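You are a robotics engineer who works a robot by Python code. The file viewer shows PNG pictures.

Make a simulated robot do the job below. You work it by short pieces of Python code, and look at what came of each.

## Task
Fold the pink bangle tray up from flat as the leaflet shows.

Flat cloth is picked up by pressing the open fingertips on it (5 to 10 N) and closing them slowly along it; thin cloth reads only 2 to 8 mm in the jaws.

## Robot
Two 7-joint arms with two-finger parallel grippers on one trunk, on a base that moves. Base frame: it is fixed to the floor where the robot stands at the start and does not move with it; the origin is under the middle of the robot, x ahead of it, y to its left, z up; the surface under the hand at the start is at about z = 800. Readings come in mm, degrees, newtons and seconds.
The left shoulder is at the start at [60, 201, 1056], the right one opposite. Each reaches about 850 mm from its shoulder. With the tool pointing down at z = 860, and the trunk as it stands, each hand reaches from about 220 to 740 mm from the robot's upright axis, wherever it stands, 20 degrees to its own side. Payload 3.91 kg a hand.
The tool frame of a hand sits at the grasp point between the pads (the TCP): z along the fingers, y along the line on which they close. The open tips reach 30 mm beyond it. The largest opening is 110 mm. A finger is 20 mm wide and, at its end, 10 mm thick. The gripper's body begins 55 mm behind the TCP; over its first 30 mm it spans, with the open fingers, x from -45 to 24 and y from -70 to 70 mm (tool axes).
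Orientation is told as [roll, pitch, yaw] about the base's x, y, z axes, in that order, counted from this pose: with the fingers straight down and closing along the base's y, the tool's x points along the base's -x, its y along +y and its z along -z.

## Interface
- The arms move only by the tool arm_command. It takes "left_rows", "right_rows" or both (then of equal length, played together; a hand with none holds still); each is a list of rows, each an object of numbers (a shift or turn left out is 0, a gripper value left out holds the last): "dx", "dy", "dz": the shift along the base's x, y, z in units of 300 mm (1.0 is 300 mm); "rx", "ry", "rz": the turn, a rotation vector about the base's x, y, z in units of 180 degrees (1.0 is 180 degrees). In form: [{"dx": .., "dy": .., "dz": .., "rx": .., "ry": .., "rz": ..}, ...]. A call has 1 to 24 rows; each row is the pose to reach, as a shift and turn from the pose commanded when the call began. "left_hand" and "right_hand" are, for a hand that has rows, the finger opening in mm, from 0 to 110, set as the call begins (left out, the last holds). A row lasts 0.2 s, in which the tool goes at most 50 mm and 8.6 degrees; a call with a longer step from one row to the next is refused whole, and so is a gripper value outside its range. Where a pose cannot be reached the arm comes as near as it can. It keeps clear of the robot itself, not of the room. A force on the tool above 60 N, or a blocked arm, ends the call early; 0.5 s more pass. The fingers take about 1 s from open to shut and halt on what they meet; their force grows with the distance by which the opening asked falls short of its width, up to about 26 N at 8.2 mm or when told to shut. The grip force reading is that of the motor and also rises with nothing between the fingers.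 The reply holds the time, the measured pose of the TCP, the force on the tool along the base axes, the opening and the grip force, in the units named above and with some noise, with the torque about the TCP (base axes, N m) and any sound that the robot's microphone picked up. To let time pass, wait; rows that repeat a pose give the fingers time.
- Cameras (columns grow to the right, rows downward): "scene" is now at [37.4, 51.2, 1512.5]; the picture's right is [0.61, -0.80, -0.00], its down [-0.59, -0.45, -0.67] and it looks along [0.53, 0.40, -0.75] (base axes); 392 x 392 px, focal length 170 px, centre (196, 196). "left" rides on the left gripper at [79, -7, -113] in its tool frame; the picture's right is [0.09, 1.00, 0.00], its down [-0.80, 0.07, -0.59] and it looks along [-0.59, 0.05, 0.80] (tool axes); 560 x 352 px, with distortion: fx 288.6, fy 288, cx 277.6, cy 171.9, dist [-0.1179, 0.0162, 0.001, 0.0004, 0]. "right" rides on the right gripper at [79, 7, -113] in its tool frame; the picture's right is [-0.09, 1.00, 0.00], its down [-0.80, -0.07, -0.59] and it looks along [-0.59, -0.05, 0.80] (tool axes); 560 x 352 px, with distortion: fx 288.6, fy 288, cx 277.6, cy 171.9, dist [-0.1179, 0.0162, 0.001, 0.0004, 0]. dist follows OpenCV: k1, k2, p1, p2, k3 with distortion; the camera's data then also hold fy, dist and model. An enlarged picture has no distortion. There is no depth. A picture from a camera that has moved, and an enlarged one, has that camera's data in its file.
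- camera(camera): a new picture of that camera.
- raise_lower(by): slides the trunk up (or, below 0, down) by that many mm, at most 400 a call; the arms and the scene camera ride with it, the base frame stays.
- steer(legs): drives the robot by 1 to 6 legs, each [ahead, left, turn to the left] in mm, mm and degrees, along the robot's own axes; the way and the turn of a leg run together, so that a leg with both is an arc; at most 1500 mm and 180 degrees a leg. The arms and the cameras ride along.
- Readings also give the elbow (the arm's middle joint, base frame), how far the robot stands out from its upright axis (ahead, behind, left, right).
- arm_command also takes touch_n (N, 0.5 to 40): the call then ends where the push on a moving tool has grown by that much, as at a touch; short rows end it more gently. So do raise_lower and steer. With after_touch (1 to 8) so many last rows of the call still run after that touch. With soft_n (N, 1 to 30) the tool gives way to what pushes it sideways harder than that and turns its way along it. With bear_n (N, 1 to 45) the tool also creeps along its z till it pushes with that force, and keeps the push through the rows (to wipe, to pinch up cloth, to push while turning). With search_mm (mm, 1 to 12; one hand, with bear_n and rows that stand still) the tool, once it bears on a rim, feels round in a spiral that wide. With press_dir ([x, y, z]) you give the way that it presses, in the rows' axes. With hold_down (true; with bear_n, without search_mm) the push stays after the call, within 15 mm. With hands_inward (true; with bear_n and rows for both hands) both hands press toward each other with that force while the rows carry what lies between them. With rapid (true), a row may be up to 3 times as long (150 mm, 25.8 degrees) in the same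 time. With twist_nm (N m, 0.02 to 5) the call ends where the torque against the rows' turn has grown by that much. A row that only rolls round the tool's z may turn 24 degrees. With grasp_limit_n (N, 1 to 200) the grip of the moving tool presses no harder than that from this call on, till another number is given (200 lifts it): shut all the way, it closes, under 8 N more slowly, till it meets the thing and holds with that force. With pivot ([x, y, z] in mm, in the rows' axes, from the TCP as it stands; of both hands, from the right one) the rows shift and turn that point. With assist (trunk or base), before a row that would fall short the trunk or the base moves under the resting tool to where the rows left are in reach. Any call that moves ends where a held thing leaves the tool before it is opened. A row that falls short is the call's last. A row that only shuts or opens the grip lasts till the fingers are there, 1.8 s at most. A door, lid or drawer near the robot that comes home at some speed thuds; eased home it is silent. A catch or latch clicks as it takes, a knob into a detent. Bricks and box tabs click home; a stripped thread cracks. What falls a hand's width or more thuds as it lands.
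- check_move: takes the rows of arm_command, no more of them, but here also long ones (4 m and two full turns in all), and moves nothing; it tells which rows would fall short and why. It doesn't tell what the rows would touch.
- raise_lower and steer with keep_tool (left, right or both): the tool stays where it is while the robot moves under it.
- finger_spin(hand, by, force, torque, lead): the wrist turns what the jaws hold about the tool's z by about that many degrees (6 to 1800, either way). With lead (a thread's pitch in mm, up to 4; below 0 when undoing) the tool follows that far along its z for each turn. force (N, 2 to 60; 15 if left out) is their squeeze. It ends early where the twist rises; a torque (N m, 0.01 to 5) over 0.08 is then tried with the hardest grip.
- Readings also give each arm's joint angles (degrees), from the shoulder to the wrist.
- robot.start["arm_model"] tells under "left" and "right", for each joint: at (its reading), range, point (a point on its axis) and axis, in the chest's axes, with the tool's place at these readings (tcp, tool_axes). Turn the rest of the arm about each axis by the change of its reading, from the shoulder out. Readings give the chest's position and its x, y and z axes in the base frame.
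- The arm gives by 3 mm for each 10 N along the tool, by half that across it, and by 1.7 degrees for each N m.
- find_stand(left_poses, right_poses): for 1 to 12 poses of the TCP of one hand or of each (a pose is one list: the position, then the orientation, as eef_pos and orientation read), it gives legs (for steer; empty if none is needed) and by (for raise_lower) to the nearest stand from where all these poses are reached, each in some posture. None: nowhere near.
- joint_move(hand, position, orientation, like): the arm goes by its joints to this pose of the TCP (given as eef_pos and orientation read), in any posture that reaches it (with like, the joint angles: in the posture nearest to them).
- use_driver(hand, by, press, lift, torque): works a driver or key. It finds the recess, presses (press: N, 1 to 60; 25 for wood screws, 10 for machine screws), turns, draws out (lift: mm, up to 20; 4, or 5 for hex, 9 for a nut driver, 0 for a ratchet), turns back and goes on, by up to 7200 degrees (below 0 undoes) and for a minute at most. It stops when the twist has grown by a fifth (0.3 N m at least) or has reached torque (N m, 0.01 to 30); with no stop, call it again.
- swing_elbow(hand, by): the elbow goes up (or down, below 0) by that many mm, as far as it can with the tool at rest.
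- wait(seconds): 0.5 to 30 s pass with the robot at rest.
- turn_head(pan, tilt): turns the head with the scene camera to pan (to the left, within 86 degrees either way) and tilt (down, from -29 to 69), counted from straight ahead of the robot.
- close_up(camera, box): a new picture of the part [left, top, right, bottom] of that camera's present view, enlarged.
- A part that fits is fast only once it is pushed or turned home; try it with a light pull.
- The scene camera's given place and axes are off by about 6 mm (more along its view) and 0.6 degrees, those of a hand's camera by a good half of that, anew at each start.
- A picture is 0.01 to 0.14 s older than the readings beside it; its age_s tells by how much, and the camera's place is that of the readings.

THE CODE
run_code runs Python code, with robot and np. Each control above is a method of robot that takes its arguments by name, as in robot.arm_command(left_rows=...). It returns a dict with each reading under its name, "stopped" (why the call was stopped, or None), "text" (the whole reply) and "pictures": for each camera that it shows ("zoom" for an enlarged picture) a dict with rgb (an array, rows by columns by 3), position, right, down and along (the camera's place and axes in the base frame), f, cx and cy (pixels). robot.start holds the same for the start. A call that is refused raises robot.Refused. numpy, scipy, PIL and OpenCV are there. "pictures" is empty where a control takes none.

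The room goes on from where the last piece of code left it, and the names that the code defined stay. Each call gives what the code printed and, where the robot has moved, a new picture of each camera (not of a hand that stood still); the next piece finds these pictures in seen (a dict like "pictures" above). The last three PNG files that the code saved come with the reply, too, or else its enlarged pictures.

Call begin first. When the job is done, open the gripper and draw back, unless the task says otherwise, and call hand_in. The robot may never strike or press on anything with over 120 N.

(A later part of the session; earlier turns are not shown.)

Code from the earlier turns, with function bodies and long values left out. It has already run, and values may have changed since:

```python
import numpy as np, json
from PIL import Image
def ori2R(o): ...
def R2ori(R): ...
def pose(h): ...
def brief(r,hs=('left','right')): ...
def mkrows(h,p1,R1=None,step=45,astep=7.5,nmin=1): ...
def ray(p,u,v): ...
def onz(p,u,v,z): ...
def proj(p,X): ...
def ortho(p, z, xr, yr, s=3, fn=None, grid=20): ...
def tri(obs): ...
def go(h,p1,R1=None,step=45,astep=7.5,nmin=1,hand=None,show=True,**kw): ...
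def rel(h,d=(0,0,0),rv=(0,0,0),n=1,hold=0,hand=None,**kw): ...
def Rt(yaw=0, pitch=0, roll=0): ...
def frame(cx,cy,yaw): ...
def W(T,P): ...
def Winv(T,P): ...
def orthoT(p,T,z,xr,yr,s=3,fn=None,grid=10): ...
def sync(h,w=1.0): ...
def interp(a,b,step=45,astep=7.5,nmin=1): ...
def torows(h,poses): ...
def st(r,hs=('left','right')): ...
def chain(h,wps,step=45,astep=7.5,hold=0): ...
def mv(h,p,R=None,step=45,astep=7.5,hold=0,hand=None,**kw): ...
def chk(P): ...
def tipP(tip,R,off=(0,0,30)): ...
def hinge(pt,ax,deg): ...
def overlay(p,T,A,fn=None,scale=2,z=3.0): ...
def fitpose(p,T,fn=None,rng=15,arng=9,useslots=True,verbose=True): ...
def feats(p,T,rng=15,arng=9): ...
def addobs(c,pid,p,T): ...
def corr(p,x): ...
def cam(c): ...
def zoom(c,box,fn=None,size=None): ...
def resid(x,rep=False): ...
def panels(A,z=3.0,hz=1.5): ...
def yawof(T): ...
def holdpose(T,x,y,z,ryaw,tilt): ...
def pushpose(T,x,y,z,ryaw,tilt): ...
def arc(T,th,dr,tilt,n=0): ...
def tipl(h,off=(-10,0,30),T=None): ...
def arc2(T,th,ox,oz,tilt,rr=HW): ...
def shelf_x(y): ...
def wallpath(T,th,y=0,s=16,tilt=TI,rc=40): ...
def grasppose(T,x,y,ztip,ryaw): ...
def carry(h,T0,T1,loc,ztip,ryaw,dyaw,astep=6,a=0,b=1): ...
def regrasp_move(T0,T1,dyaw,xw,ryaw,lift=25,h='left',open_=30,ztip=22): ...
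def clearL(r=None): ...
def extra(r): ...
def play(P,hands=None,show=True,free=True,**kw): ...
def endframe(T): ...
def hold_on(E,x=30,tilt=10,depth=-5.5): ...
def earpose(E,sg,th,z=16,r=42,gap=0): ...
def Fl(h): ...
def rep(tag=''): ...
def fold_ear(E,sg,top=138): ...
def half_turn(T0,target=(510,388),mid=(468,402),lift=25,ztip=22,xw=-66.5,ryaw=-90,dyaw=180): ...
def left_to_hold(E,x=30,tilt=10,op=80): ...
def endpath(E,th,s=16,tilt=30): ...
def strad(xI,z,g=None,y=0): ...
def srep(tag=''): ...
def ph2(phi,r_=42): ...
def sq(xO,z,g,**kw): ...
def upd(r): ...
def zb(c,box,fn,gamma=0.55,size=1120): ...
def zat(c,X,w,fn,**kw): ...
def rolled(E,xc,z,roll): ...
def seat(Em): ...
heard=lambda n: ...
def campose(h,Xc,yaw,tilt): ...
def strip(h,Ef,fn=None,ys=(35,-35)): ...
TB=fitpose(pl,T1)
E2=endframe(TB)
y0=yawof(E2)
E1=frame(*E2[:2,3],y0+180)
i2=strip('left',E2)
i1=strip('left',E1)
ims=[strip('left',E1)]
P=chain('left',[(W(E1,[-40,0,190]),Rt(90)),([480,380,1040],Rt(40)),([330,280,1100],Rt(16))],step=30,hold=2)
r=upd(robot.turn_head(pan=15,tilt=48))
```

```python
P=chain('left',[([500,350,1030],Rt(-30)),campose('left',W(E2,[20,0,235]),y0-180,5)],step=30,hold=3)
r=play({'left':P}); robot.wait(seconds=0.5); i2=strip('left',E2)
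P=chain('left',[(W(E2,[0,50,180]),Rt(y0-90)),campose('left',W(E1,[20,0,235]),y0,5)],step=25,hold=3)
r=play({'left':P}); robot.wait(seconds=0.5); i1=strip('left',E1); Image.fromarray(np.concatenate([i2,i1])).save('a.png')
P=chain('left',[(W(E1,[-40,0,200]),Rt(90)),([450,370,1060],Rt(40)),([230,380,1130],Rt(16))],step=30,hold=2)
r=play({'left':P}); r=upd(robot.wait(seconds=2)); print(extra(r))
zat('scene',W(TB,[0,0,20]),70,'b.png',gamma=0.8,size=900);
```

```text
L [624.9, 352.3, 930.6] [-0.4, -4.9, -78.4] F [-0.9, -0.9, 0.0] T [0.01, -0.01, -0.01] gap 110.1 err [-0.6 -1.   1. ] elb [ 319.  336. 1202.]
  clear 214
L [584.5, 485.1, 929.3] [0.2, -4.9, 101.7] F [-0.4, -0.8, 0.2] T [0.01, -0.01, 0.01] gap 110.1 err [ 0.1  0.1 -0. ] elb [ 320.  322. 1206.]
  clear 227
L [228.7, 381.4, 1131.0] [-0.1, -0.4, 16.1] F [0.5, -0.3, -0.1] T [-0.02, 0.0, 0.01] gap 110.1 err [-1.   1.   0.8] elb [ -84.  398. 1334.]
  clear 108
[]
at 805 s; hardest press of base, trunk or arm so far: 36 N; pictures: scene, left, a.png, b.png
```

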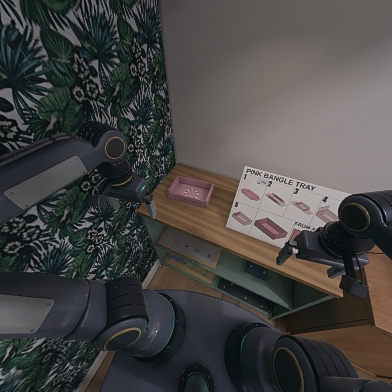

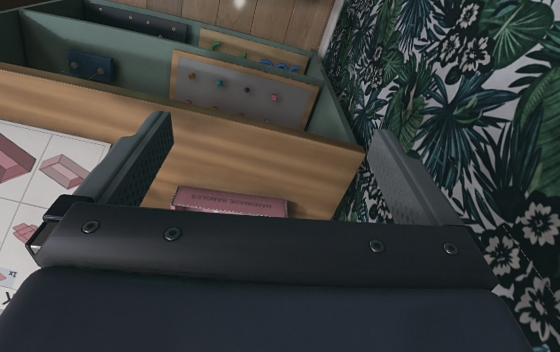

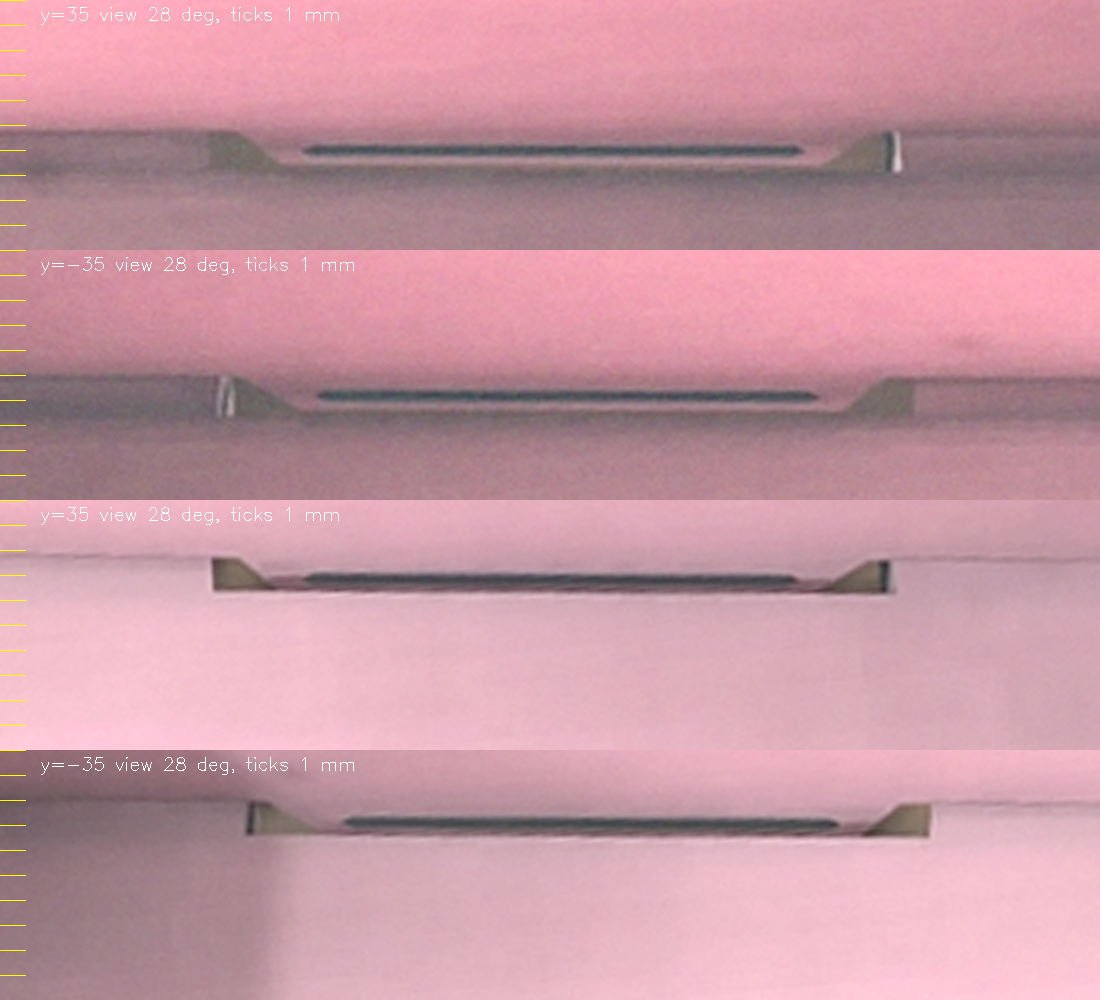

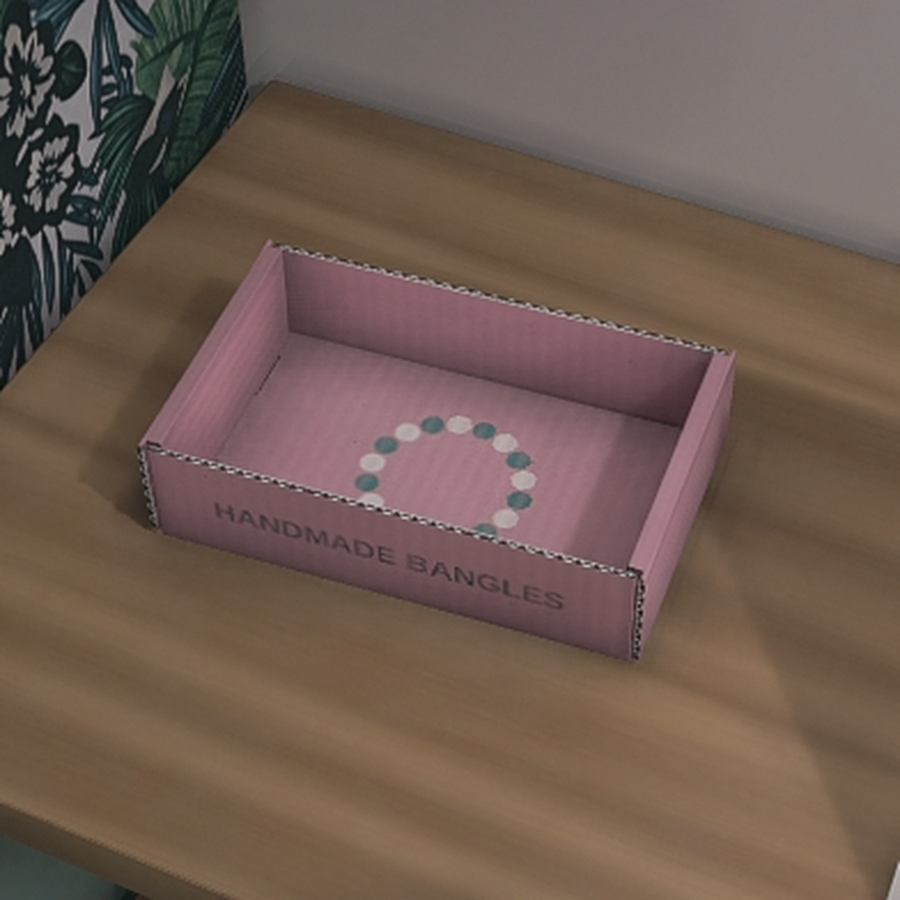

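Request:
hand_in()

```text
Handed in.
```

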